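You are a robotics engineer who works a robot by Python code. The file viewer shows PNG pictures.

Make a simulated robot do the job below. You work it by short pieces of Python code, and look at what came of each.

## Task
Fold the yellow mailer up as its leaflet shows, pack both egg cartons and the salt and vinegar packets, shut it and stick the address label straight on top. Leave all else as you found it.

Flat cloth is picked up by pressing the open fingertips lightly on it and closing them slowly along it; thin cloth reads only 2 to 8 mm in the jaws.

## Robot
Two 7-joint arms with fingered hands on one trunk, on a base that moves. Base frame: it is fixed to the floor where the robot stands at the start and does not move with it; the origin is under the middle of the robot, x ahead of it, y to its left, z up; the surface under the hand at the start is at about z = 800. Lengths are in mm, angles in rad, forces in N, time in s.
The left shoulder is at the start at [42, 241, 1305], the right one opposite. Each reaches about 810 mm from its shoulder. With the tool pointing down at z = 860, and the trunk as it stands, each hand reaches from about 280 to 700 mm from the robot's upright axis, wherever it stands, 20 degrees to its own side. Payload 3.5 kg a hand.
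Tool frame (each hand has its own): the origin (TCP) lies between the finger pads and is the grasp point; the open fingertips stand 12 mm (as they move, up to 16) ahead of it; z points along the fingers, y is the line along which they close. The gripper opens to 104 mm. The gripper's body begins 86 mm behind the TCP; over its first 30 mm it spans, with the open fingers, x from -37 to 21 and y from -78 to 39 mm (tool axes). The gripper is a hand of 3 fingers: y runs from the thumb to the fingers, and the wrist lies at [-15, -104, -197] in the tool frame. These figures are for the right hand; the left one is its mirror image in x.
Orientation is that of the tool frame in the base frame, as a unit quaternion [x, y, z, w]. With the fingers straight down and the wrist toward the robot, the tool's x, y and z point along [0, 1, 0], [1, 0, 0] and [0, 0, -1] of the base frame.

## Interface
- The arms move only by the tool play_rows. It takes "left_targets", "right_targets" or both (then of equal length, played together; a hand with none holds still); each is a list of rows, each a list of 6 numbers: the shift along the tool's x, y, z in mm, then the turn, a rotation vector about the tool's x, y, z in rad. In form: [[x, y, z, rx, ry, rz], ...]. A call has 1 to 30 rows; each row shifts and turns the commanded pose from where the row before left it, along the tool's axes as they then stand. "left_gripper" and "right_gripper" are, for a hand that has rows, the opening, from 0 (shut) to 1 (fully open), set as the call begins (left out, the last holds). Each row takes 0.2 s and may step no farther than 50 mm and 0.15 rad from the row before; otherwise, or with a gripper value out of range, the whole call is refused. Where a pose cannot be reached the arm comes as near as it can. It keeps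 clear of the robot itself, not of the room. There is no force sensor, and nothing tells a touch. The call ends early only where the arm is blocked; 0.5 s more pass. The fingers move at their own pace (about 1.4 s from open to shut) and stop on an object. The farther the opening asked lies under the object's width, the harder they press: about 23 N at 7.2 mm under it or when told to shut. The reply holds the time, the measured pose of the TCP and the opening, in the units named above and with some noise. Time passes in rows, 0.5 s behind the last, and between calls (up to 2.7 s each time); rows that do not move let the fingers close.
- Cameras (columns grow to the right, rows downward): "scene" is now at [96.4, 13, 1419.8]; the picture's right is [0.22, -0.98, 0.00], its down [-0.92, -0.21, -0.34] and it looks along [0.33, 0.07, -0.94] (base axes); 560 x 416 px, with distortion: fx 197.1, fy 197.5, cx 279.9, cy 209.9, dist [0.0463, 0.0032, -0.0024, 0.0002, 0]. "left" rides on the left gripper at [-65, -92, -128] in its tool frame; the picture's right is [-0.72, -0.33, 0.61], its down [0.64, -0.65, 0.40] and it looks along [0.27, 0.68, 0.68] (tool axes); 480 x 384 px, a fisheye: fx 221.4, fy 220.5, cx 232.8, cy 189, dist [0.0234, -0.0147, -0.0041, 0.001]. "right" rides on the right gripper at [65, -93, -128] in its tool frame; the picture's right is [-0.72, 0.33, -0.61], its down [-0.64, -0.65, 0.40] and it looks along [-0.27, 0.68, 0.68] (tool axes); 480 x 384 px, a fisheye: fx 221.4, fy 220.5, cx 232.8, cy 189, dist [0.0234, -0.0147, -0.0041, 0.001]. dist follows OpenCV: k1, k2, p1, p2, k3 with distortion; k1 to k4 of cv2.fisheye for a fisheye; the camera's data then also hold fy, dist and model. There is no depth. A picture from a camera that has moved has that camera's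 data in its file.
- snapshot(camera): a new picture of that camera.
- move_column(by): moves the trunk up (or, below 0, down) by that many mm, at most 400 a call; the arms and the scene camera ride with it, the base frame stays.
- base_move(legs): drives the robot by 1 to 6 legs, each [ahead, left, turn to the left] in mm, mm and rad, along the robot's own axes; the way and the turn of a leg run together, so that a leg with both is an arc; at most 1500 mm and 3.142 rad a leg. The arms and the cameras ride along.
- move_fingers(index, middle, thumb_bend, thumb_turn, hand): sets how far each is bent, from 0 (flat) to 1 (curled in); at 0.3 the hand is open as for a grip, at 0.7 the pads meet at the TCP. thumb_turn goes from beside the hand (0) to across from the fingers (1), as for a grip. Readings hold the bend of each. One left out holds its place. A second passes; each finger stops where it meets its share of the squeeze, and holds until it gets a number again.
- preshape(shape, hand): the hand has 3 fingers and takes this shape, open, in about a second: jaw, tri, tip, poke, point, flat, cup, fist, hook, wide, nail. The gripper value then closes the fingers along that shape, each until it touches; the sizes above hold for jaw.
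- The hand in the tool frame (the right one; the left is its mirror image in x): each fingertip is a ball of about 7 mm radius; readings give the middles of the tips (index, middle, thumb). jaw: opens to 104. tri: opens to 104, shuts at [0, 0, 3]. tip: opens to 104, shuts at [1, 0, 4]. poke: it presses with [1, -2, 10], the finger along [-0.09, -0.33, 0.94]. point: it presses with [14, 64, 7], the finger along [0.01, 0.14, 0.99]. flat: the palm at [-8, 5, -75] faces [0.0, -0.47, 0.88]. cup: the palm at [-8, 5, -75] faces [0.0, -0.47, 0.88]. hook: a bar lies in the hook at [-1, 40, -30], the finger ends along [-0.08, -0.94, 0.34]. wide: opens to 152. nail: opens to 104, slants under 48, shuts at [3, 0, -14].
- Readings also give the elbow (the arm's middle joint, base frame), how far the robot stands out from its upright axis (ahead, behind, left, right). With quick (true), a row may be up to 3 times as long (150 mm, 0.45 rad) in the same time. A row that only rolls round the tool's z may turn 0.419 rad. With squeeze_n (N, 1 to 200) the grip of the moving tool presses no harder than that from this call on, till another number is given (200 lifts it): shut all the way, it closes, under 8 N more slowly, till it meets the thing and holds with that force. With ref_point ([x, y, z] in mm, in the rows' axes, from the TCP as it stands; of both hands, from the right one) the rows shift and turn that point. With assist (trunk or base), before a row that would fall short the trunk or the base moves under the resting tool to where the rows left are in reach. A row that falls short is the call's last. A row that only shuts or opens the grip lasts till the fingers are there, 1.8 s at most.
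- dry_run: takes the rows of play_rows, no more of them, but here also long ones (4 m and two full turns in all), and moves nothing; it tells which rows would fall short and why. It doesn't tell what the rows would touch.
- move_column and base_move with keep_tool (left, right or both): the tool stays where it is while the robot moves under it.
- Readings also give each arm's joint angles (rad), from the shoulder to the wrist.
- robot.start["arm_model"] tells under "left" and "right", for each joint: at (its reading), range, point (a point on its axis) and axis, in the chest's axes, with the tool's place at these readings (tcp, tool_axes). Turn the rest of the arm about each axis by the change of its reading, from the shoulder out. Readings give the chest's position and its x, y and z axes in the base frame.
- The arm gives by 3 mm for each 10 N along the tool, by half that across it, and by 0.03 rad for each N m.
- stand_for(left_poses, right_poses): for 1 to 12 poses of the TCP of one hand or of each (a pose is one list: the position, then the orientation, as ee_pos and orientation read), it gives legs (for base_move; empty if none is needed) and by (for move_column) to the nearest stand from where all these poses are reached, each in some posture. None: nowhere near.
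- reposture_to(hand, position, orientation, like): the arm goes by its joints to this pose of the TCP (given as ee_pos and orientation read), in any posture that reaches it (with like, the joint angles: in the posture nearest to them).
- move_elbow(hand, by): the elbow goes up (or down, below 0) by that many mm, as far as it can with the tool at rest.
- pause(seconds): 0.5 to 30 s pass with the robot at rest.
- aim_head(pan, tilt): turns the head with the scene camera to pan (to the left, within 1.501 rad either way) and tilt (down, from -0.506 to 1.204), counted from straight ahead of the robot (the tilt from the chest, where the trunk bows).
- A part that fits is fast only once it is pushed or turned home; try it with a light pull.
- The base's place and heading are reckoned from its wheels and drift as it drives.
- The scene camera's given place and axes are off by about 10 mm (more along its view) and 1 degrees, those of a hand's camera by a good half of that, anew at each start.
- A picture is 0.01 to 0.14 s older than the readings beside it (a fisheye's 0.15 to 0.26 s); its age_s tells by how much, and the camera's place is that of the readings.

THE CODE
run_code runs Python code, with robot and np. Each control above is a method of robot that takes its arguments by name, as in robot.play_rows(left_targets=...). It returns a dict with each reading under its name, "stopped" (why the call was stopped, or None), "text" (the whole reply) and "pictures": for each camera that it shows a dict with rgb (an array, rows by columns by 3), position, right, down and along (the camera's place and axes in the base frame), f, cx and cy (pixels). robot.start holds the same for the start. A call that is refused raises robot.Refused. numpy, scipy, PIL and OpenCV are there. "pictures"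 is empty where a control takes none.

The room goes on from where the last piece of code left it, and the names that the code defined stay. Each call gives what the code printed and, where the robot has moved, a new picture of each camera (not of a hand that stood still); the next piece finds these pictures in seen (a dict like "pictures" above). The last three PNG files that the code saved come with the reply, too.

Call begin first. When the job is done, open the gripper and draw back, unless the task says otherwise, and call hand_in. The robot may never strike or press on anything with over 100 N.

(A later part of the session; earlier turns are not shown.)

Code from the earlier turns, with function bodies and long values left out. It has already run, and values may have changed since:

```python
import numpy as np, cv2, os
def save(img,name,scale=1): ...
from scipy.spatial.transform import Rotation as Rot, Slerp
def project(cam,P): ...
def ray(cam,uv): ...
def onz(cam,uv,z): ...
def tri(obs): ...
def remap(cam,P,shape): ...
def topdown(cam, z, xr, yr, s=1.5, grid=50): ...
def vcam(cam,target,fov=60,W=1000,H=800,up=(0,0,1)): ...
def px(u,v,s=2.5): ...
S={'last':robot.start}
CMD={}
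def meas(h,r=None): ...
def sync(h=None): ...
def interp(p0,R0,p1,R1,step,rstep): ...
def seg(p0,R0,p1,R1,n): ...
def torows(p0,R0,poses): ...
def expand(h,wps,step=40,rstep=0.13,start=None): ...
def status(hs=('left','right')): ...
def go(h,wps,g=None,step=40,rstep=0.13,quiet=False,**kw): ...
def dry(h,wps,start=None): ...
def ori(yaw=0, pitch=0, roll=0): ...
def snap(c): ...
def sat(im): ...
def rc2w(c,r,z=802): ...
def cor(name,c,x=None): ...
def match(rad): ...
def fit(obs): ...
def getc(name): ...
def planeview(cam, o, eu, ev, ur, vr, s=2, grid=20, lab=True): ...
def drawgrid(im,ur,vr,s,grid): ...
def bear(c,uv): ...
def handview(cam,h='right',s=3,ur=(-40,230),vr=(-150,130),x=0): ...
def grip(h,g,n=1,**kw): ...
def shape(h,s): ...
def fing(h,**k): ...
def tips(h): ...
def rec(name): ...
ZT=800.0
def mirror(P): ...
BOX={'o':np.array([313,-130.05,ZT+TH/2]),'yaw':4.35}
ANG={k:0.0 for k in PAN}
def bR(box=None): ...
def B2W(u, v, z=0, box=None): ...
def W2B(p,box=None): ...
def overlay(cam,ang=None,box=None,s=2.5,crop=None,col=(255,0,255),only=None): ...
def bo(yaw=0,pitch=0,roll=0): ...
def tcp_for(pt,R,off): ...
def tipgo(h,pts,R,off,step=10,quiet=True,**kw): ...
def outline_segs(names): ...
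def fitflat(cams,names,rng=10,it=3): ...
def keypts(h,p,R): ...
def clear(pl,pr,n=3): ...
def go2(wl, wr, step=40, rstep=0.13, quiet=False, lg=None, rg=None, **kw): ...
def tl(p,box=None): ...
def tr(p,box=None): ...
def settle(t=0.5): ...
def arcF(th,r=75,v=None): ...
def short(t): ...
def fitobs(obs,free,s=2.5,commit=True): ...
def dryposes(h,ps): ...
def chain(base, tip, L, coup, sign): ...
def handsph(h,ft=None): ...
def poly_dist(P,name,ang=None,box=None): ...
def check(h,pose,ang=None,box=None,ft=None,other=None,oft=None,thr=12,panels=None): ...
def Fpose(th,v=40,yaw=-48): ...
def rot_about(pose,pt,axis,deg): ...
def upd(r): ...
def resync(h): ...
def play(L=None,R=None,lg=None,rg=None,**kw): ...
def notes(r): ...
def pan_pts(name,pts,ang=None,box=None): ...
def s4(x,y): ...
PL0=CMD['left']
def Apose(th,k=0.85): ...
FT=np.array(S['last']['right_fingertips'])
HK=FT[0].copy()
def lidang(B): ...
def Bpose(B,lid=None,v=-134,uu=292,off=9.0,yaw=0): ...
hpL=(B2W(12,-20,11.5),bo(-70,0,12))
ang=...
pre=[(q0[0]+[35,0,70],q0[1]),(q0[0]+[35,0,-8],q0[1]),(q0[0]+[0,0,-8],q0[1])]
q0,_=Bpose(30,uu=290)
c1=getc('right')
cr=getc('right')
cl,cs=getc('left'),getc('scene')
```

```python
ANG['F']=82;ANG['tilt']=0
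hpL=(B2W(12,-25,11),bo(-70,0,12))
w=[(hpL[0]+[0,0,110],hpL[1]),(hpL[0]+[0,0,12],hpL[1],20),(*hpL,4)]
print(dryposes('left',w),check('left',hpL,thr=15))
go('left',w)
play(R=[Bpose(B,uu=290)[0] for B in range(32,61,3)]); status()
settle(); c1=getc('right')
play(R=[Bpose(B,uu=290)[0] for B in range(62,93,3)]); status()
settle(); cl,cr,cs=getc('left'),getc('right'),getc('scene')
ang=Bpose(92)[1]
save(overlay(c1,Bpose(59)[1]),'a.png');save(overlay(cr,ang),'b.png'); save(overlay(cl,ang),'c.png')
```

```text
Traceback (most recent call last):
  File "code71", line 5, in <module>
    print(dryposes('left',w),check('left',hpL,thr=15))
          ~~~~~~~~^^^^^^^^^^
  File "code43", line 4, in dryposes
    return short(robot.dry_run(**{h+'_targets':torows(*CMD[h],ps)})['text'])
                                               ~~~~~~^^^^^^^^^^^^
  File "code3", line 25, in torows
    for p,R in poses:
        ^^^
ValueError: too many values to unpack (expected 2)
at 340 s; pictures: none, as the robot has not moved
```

```python
def dryposes(h,ps):
    return short(robot.dry_run(**{h+'_targets':torows(*CMD[h],[(np.array(p[0],float),p[1]) for p in ps])})['text'])
d=dryposes('left',w); print(d,check('left',hpL,thr=15)); assert d=='ok'
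go('left',w)
play(R=[Bpose(B,uu=290)[0] for B in range(32,61,3)]); status()
settle(); c1=getc('right')
play(R=[Bpose(B,uu=290)[0] for B in range(62,93,3)]); status()
settle(); cl,cr,cs=getc('left'),getc('right'),getc('scene')
ang=Bpose(92)[1]
save(overlay(c1,Bpose(59)[1]),'a.png');save(overlay(cr,ang),'b.png'); save(overlay(cl,ang),'c.png')
```

```text
ok {'idx3-base': -4.3, 'th3-base': -2.0, 'idx3-table': -1.5, 'mid3-base': -0.9, 'idx2-base': 7.6, 'mid2-base': 10.6}
left pos [ 321.  -139.4  816.7] err [-2.9 -0.8  5.7] rot err 0.012 w 51.6 j [1.374, 0.25, -1.93, 1.67, 0.599, -0.689, 0.653]
left pos [ 321.4 -138.2  815.9] err [-2.5  0.4  4.9] rot err 0.014 w 52.0 j [1.375, 0.255, -1.929, 1.676, 0.597, -0.691, 0.654]
right pos [ 464.6 -253.9  965. ] err [ 1.  -0.9 -0.3] rot err 0.008 w 95.7 j [1.522, 0.726, -1.606, 1.812, 0.688, -1.157, 1.278]
left pos [ 321.4 -138.3  816. ] err [-2.5  0.3  5. ] rot err 0.014 w 51.9 j [1.37, 0.253, -1.93, 1.667, 0.595, -0.686, 0.653]
right pos [ 334.3 -256.   997.3] err [ 0.9 -0.7  1.4] rot err 0.005 w 95.9 j [1.597, 0.88, -1.562, 2.229, 0.942, -1.435, 1.375]
at 350 s; pictures: scene, right, left, a.png, b.png, c.png
```

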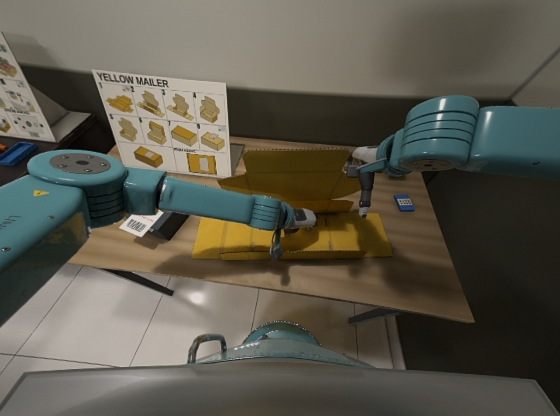

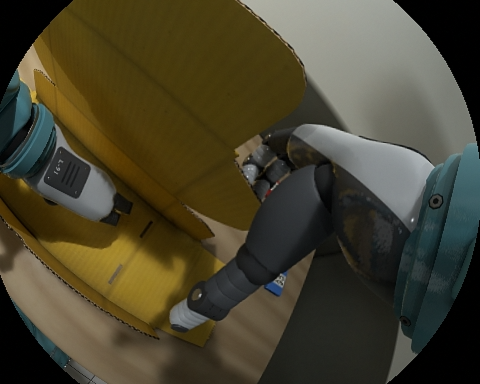

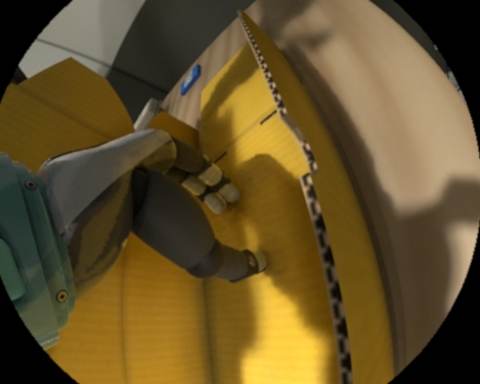

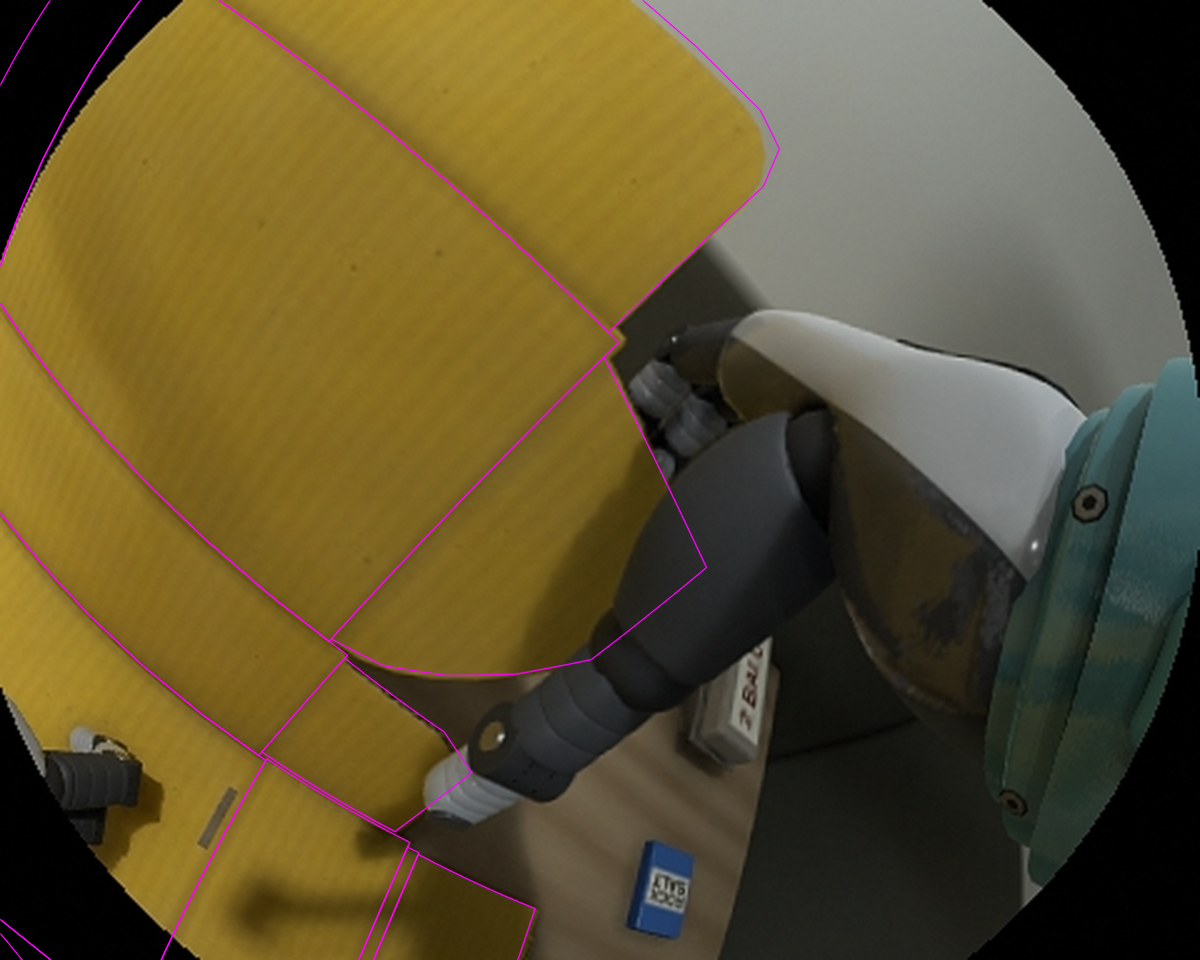

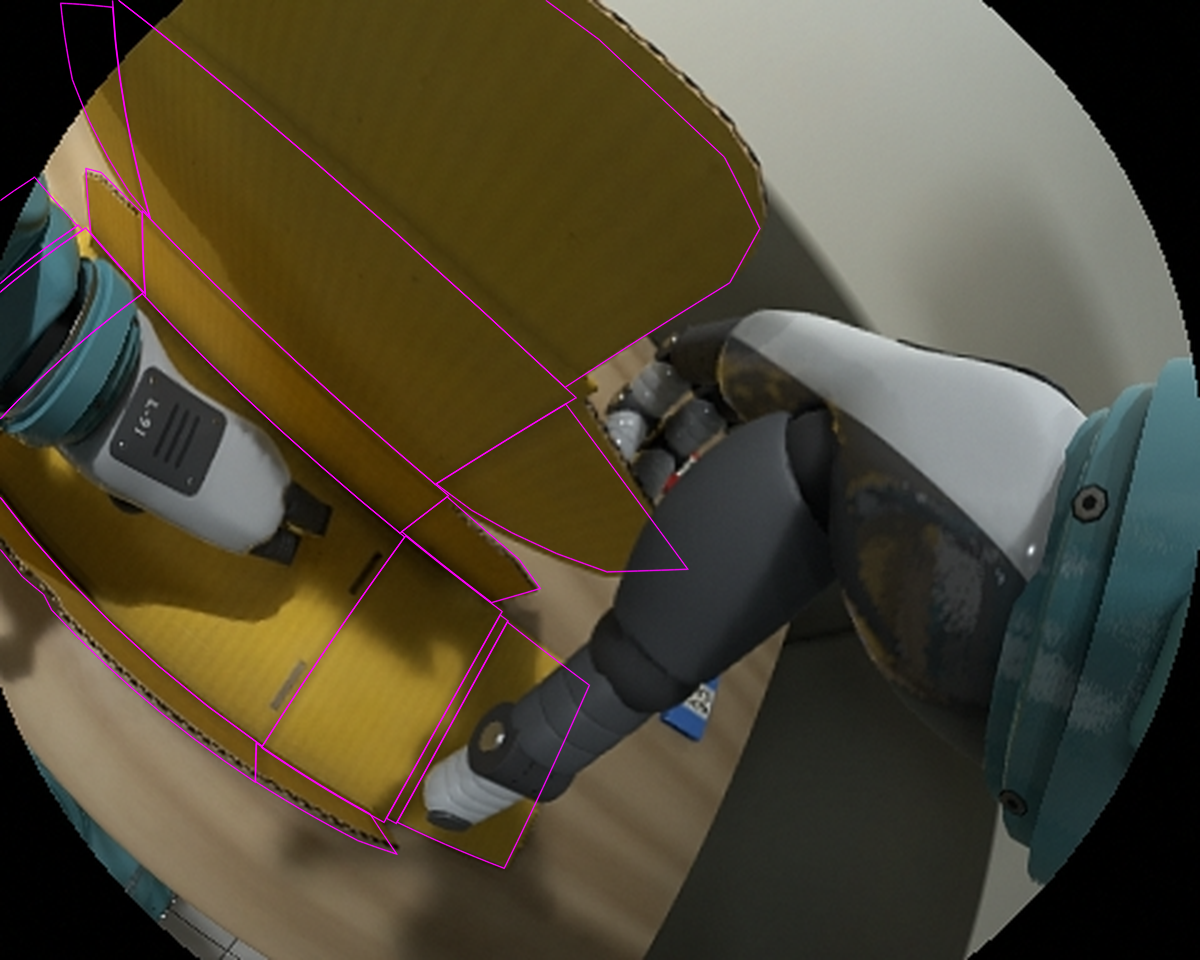

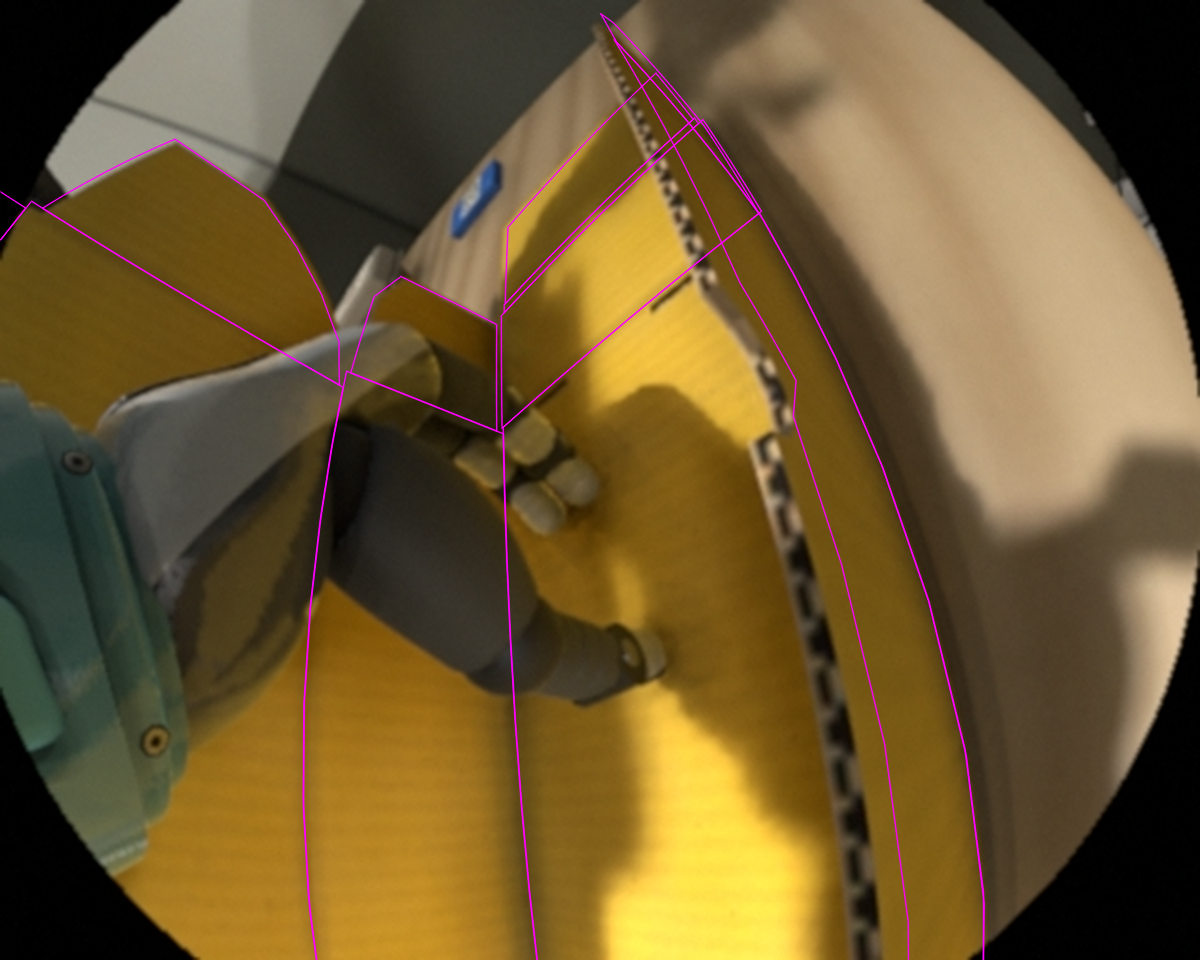

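```python
ANG['F']=85
def unload(B0,B1,n=8,lid1=-4):
    return [Bpose(B,lid=l,uu=290)[0] for B,l in zip(np.linspace(B0,B1,n),np.linspace(lidang(B0),lid1,n))]
play(R=unload(92,62))
hpL2=(B2W(0,252,10),bo(-20))
w=[(hpL[0]+[0,0,100],hpL[1],20),(B2W(-10,150,125),bo(-45)),(hpL2[0]+[0,0,100],hpL2[1]),(hpL2[0]+[0,0,15],hpL2[1],25),(*hpL2,4)]
print(dryposes('left',w))
ft1=[[-5.7,58.6,2.7],[10.5,59,4.9],[0.3,-59,2.4]]
for B in (100,115,130):
    q,ang=Bpose(B,uu=290); print(B,check('right',q,ang,other=hpL2,oft=ft1),check('left',hpL2,ang,ft=ft1,thr=15,panels=['B','lid','T','dL','F','eBL','eFL']))
print(dryposes('right',[Bpose(B,uu=290)[0] for B in range(65,135,5)]))
go('left',w[:3]); grip('left',1.0)
settle(); cl,cr,cs=getc('left'),getc('right'),getc('scene')
ANG['B']=62;ANG['lid']=-4
save(overlay(cl),'a.png');save(overlay(cs,s=4,crop=(150,110,450,320)),'c.png')
```

```text
ok
100 {'idx3-dR': 0.3, 'mid3-dR': 0.5, 'th1-T': 10.0, 'hands cam/cam': 321.0} {'mid3-table': -2.1}
115 {'mid3-dR': -3.1, 'idx3-dR': -0.1, 'mid2-dR': 10.5, 'idx2-dR': 11.0, 'hands cam/cam': 313.9} {'mid3-table': -2.1}
130 {'mid3-dR': -6.2, 'idx3-dR': -0.4, 'mid2-dR': 2.7, 'idx2-dR': 5.0, 'hands cam/cam': 302.6} {'mid3-table': -2.1}
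ok
left pos [306.1 138.8 911.7] err [-0.9  0.6  1.7] rot err 0.006 w 52.8 j [1.497, 1.168, -1.829, 2.288, 0.632, -0.935, 1.124]
at 361 s; pictures: scene, right, left, a.png, c.png
```

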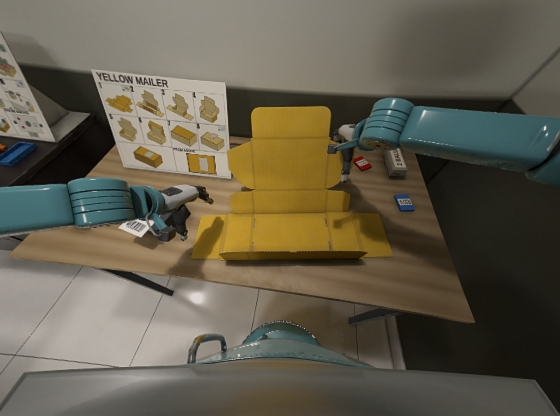

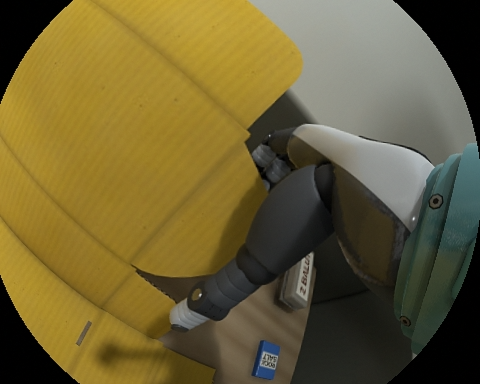

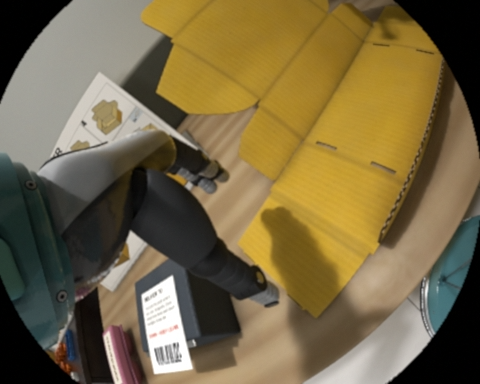

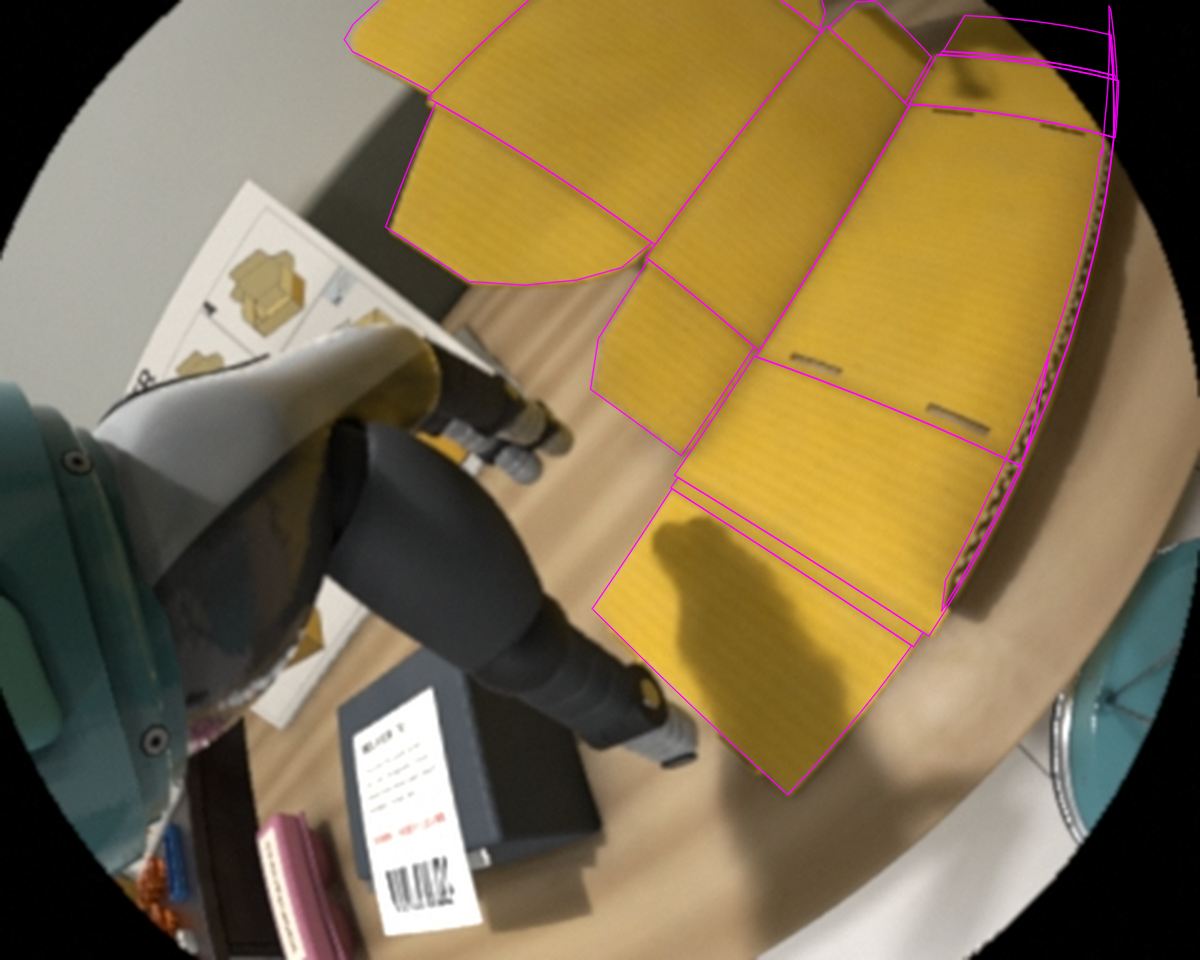

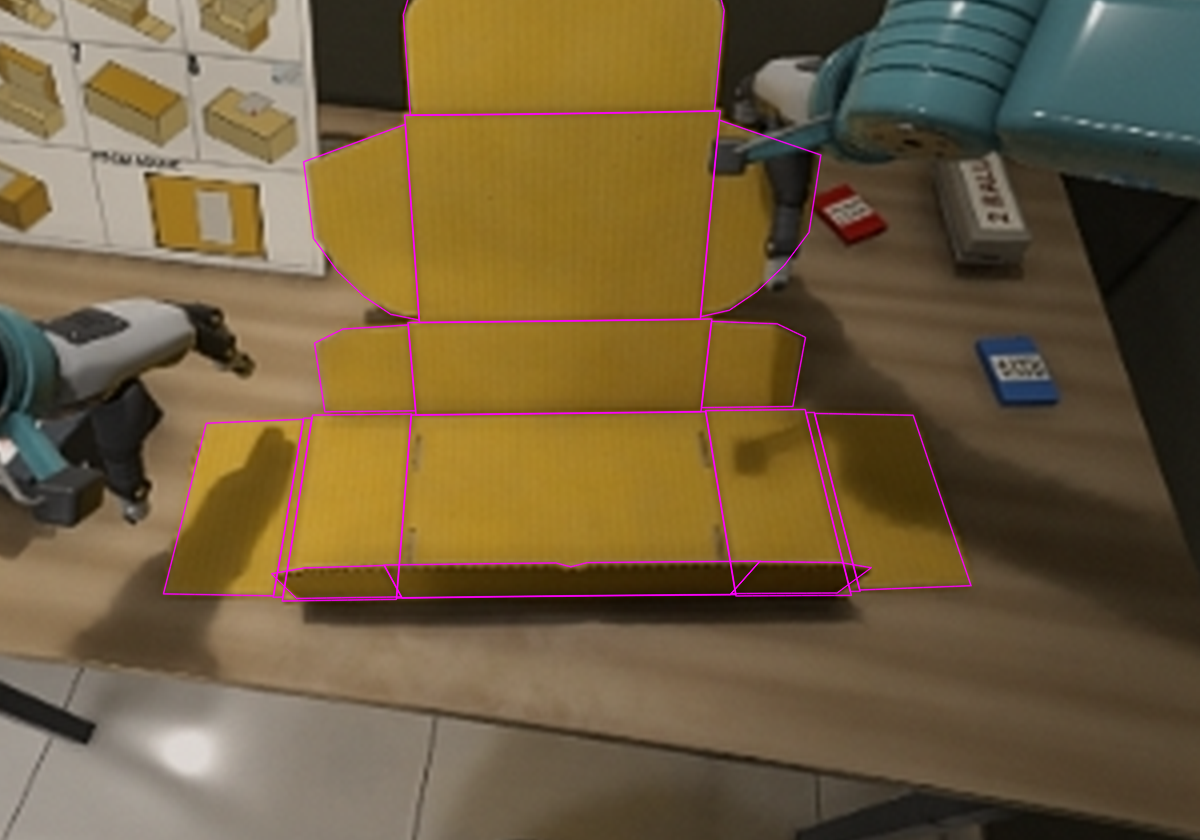

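```python
hpL2=(B2W(0,252,9.5),bo(-20))
go('left',[(hpL2[0]+[0,0,15],hpL2[1],25),(*hpL2,4)])
play(R=unload(92,62)[::-1][1:]+[Bpose(B,uu=290)[0] for B in range(95,111,3)]); status()
settle(); cl,cr,cs=getc('left'),getc('right'),getc('scene')
ang=Bpose(110)[1]
save(overlay(cl,ang),'a.png');save(overlay(cr,ang),'b.png')
```

```text
left pos [305.6 139.3 813.3] err [-1.4  1.1  3.8] rot err 0.013 w 95.5 j [1.253, 1.056, -1.876, 2.087, 0.288, -0.798, 1.302]
left pos [307.4 137.  813.2] err [ 0.4 -1.2  3.7] rot err 0.016 w 96.8 j [1.255, 1.058, -1.874, 2.089, 0.286, -0.796, 1.3]
right pos [ 264.8 -259.3  982.1] err [ 0.8 -2.8  2.1] rot err 0.010 w 95.2 j [1.6, 0.918, -1.59, 2.389, 1.049, -1.51, 1.477]
at 370 s; pictures: scene, right, left, a.png, b.png
```

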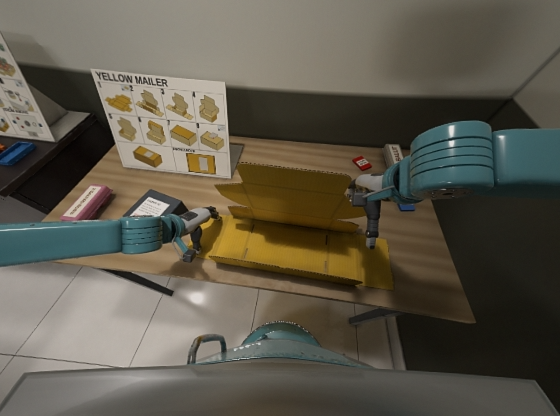

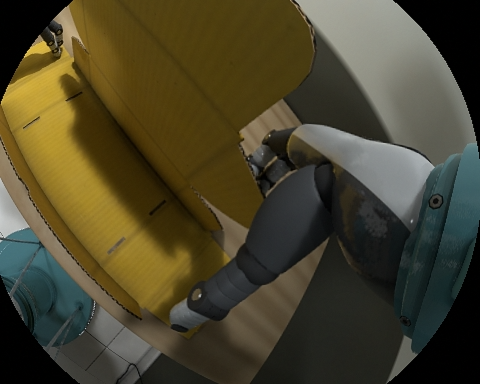

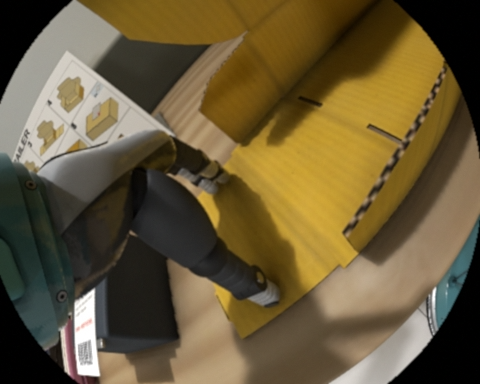

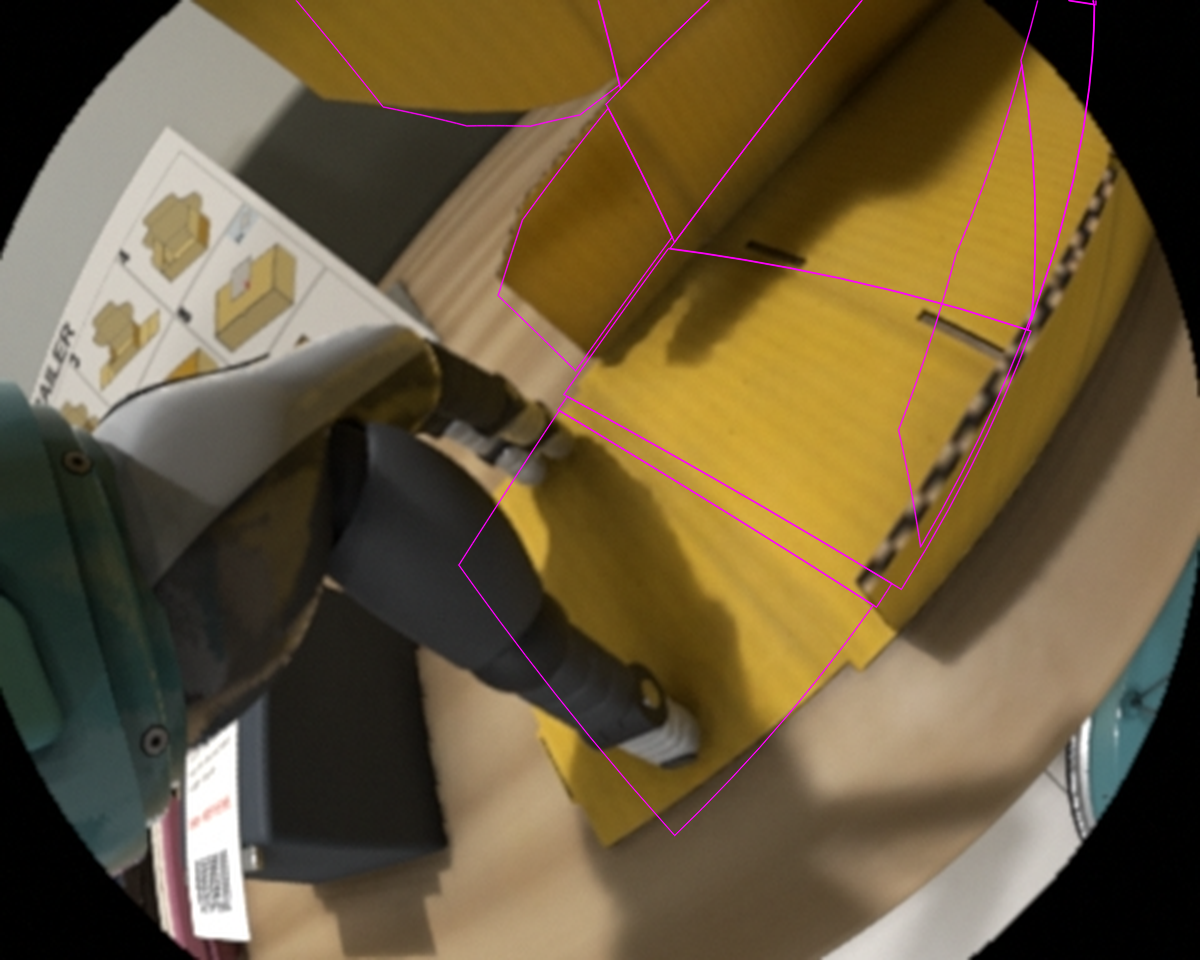

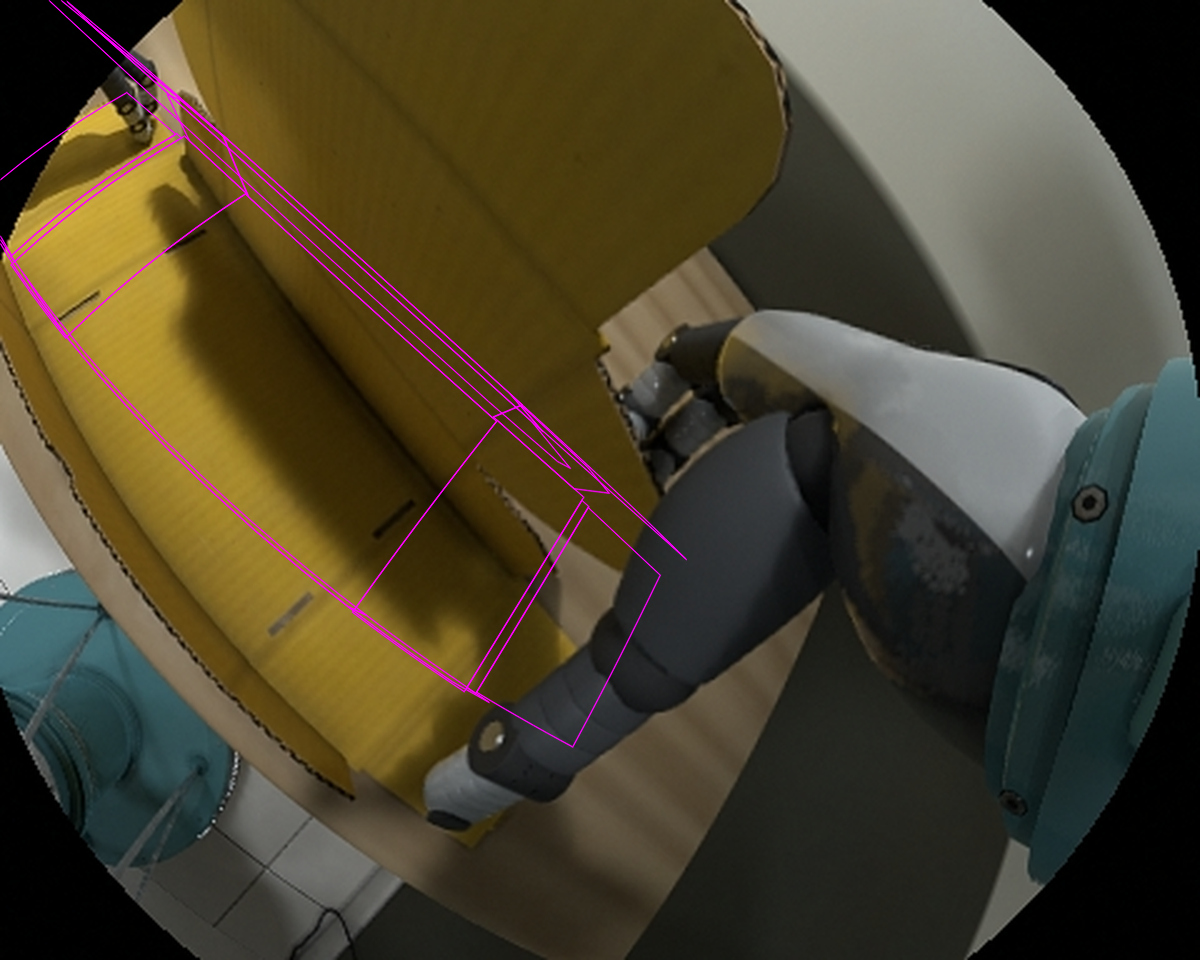

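```python
BOX.update({'o':np.array([255.,-115,801.4]),'yaw':-9})
ANG.update(B=92,lid=12)
fitobs([(cl,'IL',(-73,294,1.4),(607,845)),(cl,'base',(42,116.5,1.4),(777,253)),(cr,'base',(42,-116.5,1.4),(394,520)),(cr,'base',(-42,-116.5,1.4),(291,614)),(cr,'base',(42,116.5,1.4),(185,242)),(cr,'base',(-42,116.5,1.4),(80,306)),
 (cr,'IR',(-73,-294,1.4),(470,848)),(cl,'eBL',(146,196),(500,282)),(cl,'dL',(230,186),(322,97)),(cr,'lid',(316,-111),(607,347)),(cr,'B',(163,-118),(482,468)),(cr,'eFR',(-146,-196),(354,798))],['x','y','yaw','B','lid','F'])
print(W2B(tips('right')[0]))
def Bp2(B,lid,**k): 
    q,ang=Bpose(B,lid=lid,**k); return q
hk=tips('right')[0]
q_now=CMD['right']
# hook position in flap coords
O=pan_pts('dR',[(0,0),(1,0),(0,1)]); print((hk-O[0])@(O[1]-O[0]),(hk-O[0])@(O[2]-O[0]))
```

```text
{'x': 270.0, 'y': -103.9, 'yaw': -9.3, 'B': 101.7, 'lid': -2.1, 'F': 84.0} res [1.2 1.5 0.2 0.3 0.4 1.1 0.8 1.4 1.2 1.  6.6 2.2]
[  53.9 -141.1  191.1]
270.2893359477616 -141.07600531806665
at 370 s; pictures: none, as the robot has not moved
```

```python
evw=bR().apply([0,1,0]); hingeB=B2W(79,0,2.8)
ps=[(rot_about(q_now,hingeB,evw,t)[0],rot_about(q_now,hingeB,evw,-t*0.4)[1]) for t in range(4,49,4)]
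print(dryposes('right',ps))
play(R=ps)
p,R_=CMD['right']
go('right',[(p+[18,0,10],R_,10),(p+[10,-70,50],R_,25),(B2W(20,-270,230),bo(45,0))])
settle(); cl,cr,cs=getc('left'),getc('right'),getc('scene')
ANG.update(B=62,lid=-4)
save(overlay(cl),'a.png');save(overlay(cr),'b.png')
```

```text
ok
right pos [ 248.  -376.4 1031.6] err [ 1.6 -2.8  1.6] rot err 0.003 w 95.3 j [1.649, 1.628, -1.51, 2.428, 1.461, -0.953, 0.213]
at 378 s; pictures: scene, right, a.png, b.png
```

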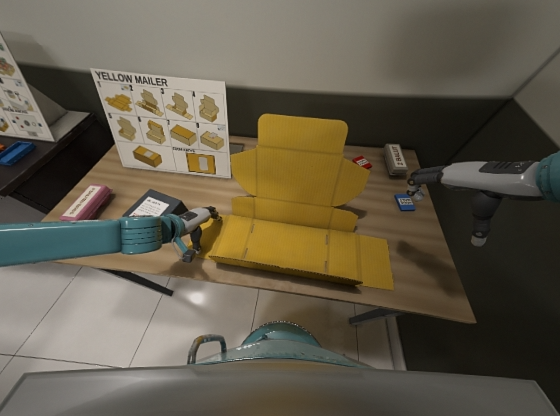

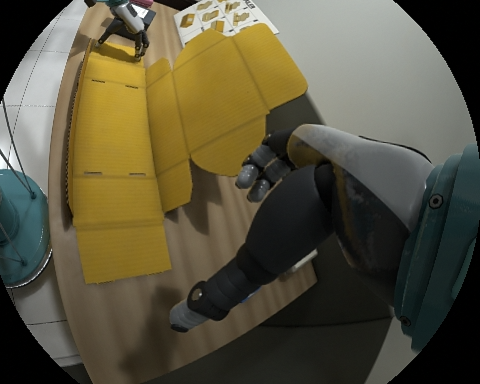

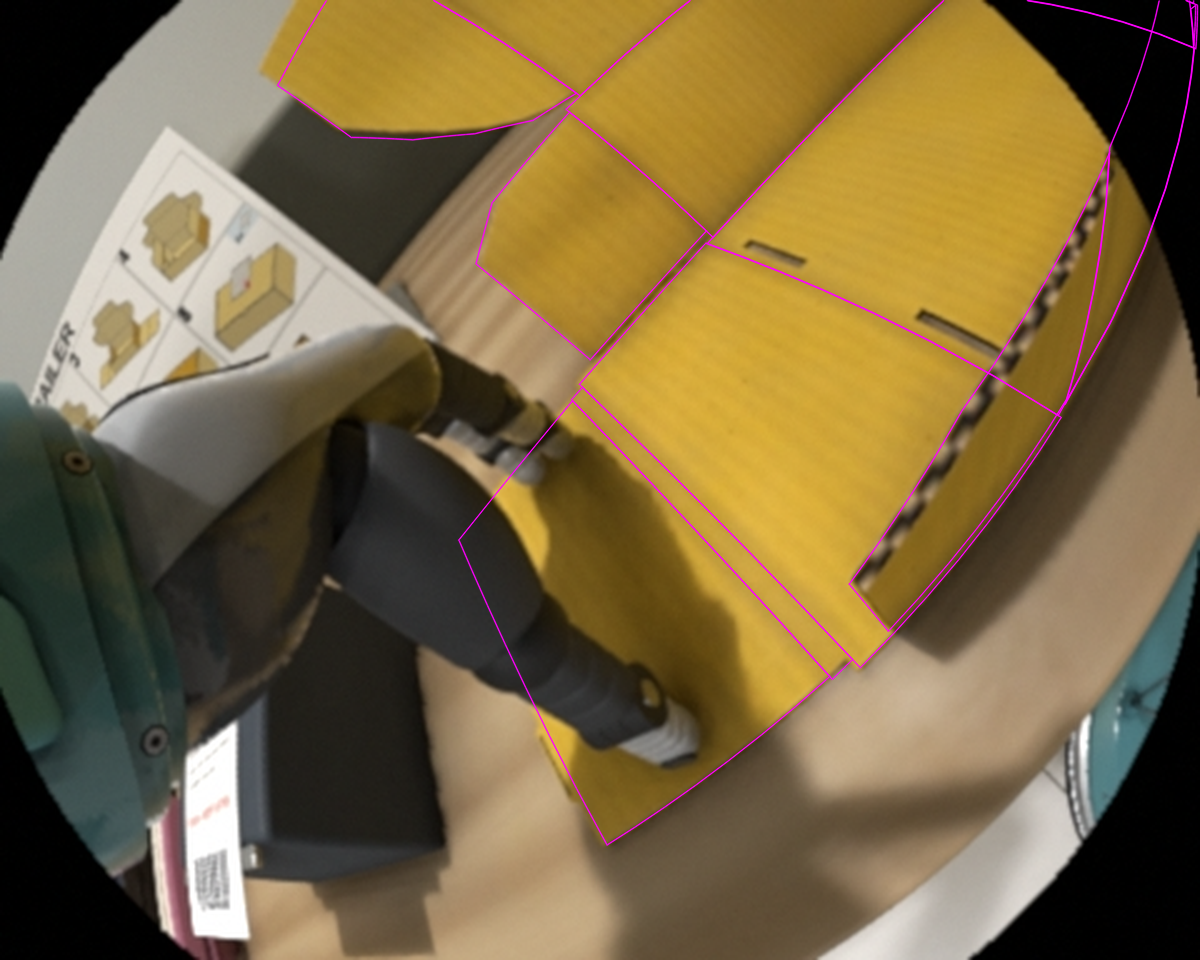

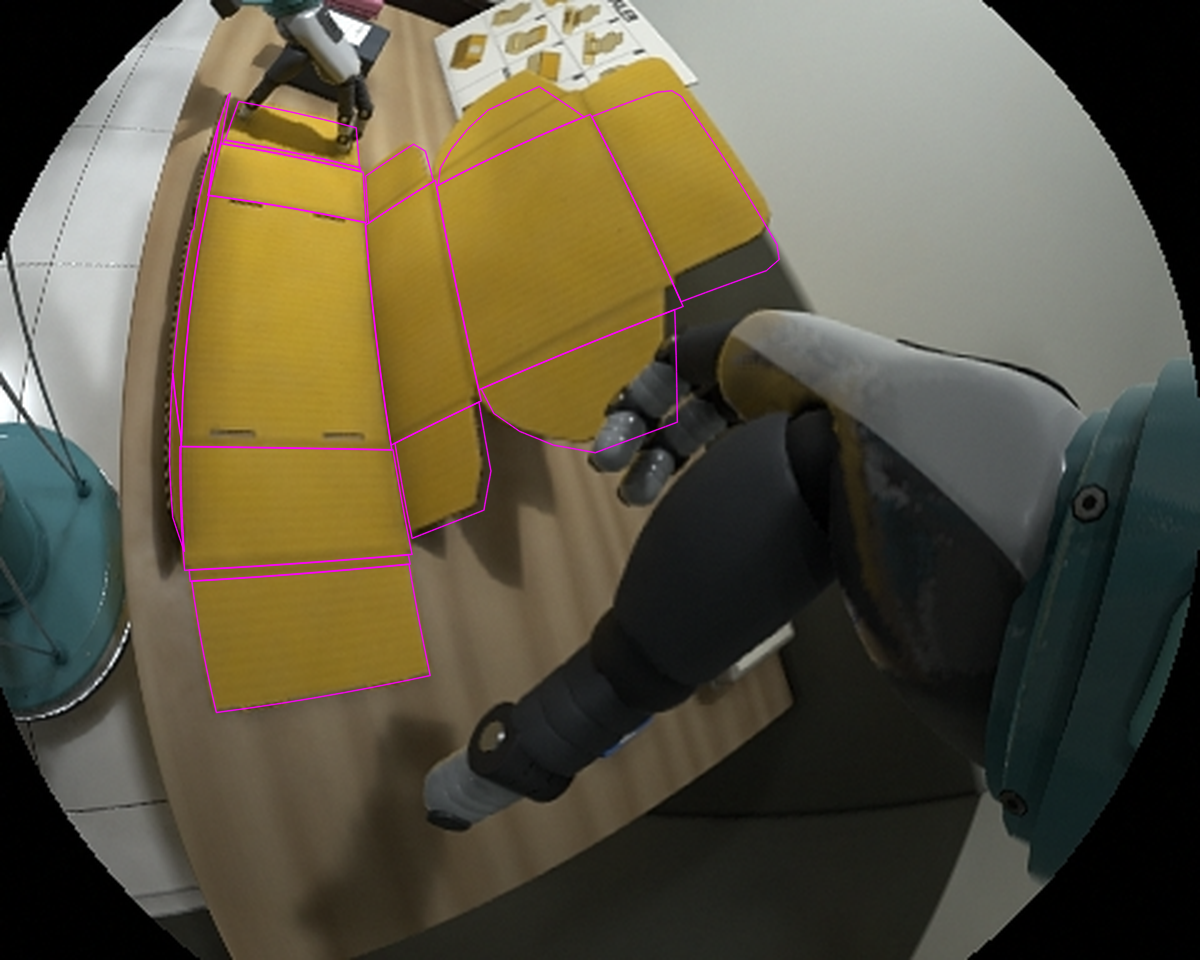

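```python
ANG.update(B=66,lid=-3)
shape('right','flat'); settle(1.5); FT=np.array(S['last']['right_fingertips']); print(FT)
RR=bo(65,0)
piv=tips('left')[2].copy(); piv[2]=ZT
p_start=B2W(-100,-95,24); p_touch=B2W(-91,-95,24)
def rotp(p,deg): return piv+Rot.from_euler('z',deg,degrees=True).apply(p-piv)
w=[(tcp_for(p_start+[-10,0,110],RR,FT[1]),RR),(tcp_for(p_start,RR,FT[1]),RR,20)]+[(tcp_for(rotp(p_touch,d),RR,FT[1]),RR,8) for d in (0,4,8,11)]
d=dryposes('right',w); print(d,check('right',w[2][:2],thr=20))
if d=='ok':
    go('left',[(hpL2[0]+[0,0,3],hpL2[1])])
    go('right',w)
    p,R_=CMD['right']; go('right',[(p+[-15,0,5],R_,10),(p+[-10,-40,120],R_)],quiet=True)
    BOX['o']=rotp(BOX['o'],11);BOX['yaw']+=11
    settle(); cl,cr,cs=getc('left'),getc('right'),getc('scene')
    fitflat([cl,cr,cs],['IL','IR'],rng=14)
    save(overlay(cl),'a.png');save(overlay(cr),'b.png')
```

```text
[[ 12.6  96.2 -24.9]
 [-11.4 106.1 -18.6]
 [ 40.8  57.  -47.2]]
right hand would fall short: row 1, 2, 3, 4, 5 (row 1: joint 4 at its end (1 is at the shoulder); short by 199.0 mm and 0.297 rad; another posture of the arm reaches the  {'mid3-F': 1.0, 'mid2-F': 4.8, 'mid2-eFR': 6.7, 'mid3-eFR': 8.3, 'mid1-eFR': 9.6, 'mid1-F': 11.7, 'mid3-table': 16.8, 'mid3-base': 17.0, 'palm-eFR': 19.5}
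at 382 s; pictures: scene, right
```

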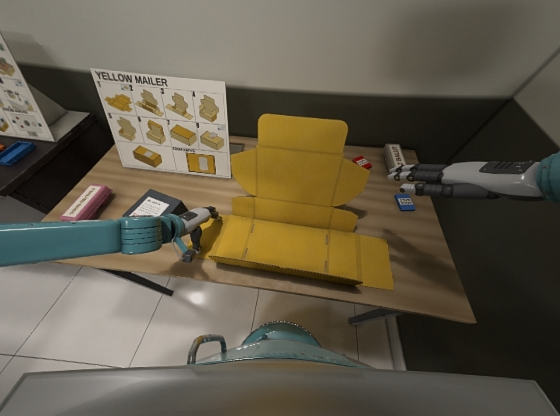

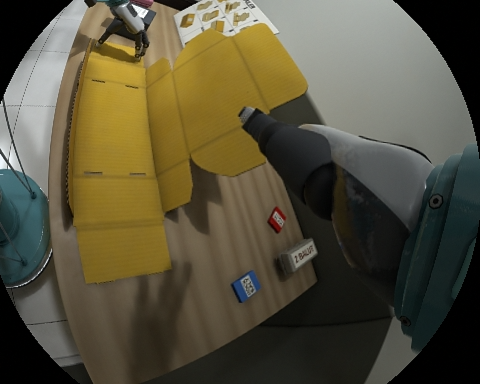

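```python
RR=bo(15,-18)
p_start=B2W(55,-95,13); p_touch=B2W(72.5,-95,13)
MT=FT[1]
w=[(tcp_for(p_start+[0,-60,170],RR,MT),RR),(tcp_for(p_start+[0,0,100],RR,MT),RR),(tcp_for(p_start,RR,MT),RR,20)]+[(tcp_for(rotp(p_touch,d),RR,MT),RR,8) for d in (0,4,8,11)]
d=dryposes('right',w); print(d,[check('right',q[:2],thr=15) for q in w[:4]])
if d=='ok':
    go('left',[(hpL2[0]+[0,0,3],hpL2[1])])
    go('right',w)
    p,R_=CMD['right']; go('right',[(p+[-12,0,8],R_,10),(p+[-12,0,100],R_,25),(p+[-20,-120,150],R_)],quiet=True)
    BOX['o']=rotp(BOX['o'],11);BOX['yaw']+=11
    settle(); cl,cr,cs=getc('left'),getc('right'),getc('scene')
    fitflat([cl,cr,cs],['IL','IR'],rng=14)
    save(overlay(cl),'a.png');save(overlay(cr),'b.png')
```

```text
right hand would fall short: row 1, 2, 3 (row 1: joint 4 at its end (1 is at the shoulder); short by 86.0 mm and 0.419 rad; another posture of the arm reaches the last po [{}, {}, {'mid3-base': 3.0, 'mid3-table': 5.8, 'idx3-base': 12.1}, {'mid3-B': 2.1, 'mid3-base': 3.0, 'mid3-table': 5.8, 'idx3-base': 12.1}]
at 384 s; pictures: scene
```

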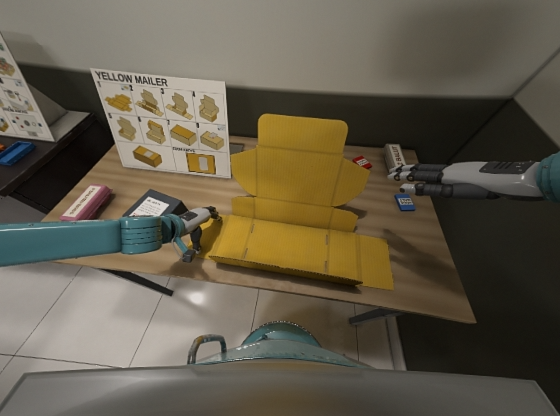

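```python
r=upd(robot.move_column(by=100,keep_tool='both')); status(); print(r['chest position'])
d=dryposes('right',w); print(d)
```

```text
left pos [305.9 137.8 814.3] err [-1.1 -0.4  4.8] rot err 0.016 w 97.1 j [1.007, 0.864, -1.871, 1.707, 0.082, -0.611, 1.449]
right pos [ 245.9 -377.2 1031.1] err [-0.5 -3.6  1.1] rot err 0.003 w 0.0 j [1.482, 1.51, -1.799, 2.292, 1.124, -0.675, 0.304]
[-97.0, -84.4, 1323.3]
ok
at 389 s; pictures: scene
```

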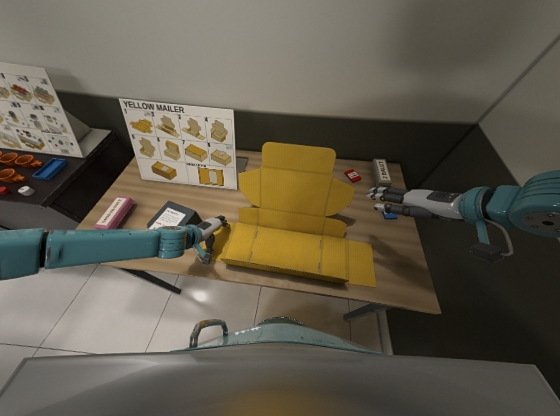

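```python
go('left',[(hpL2[0]+[0,0,3],hpL2[1])])
go('right',w)
p,R_=CMD['right']; go('right',[(p+[-12,0,8],R_,10),(p+[-12,0,100],R_,25),(p+[-20,-120,150],R_)],quiet=True)
BOX['o']=rotp(BOX['o'],11);BOX['yaw']+=11
settle(); cl,cr,cs=getc('left'),getc('right'),getc('scene')
fitflat([cl,cr,cs],['IL','IR'],rng=14)
save(overlay(cl),'a.png');save(overlay(cr),'b.png')
```

```text
left pos [305.6 138.3 814.6] err [-1.4  0.1  2.1] rot err 0.009 w 97.1 j [1.016, 0.864, -1.876, 1.71, 0.098, -0.613, 1.44]
right pos [ 288.2 -188.4  829.4] err [ 0.7 -1.2  1.3] rot err 0.003 w 0.0 j [1.127, 0.471, -1.861, 1.602, 0.698, -1.023, 1.396]
fit n 48 rms 0.50 bias 0.80 [ 317.7 -117.1  801.4] yaw 2.73
at 400 s; pictures: scene, right, left, a.png, b.png
```

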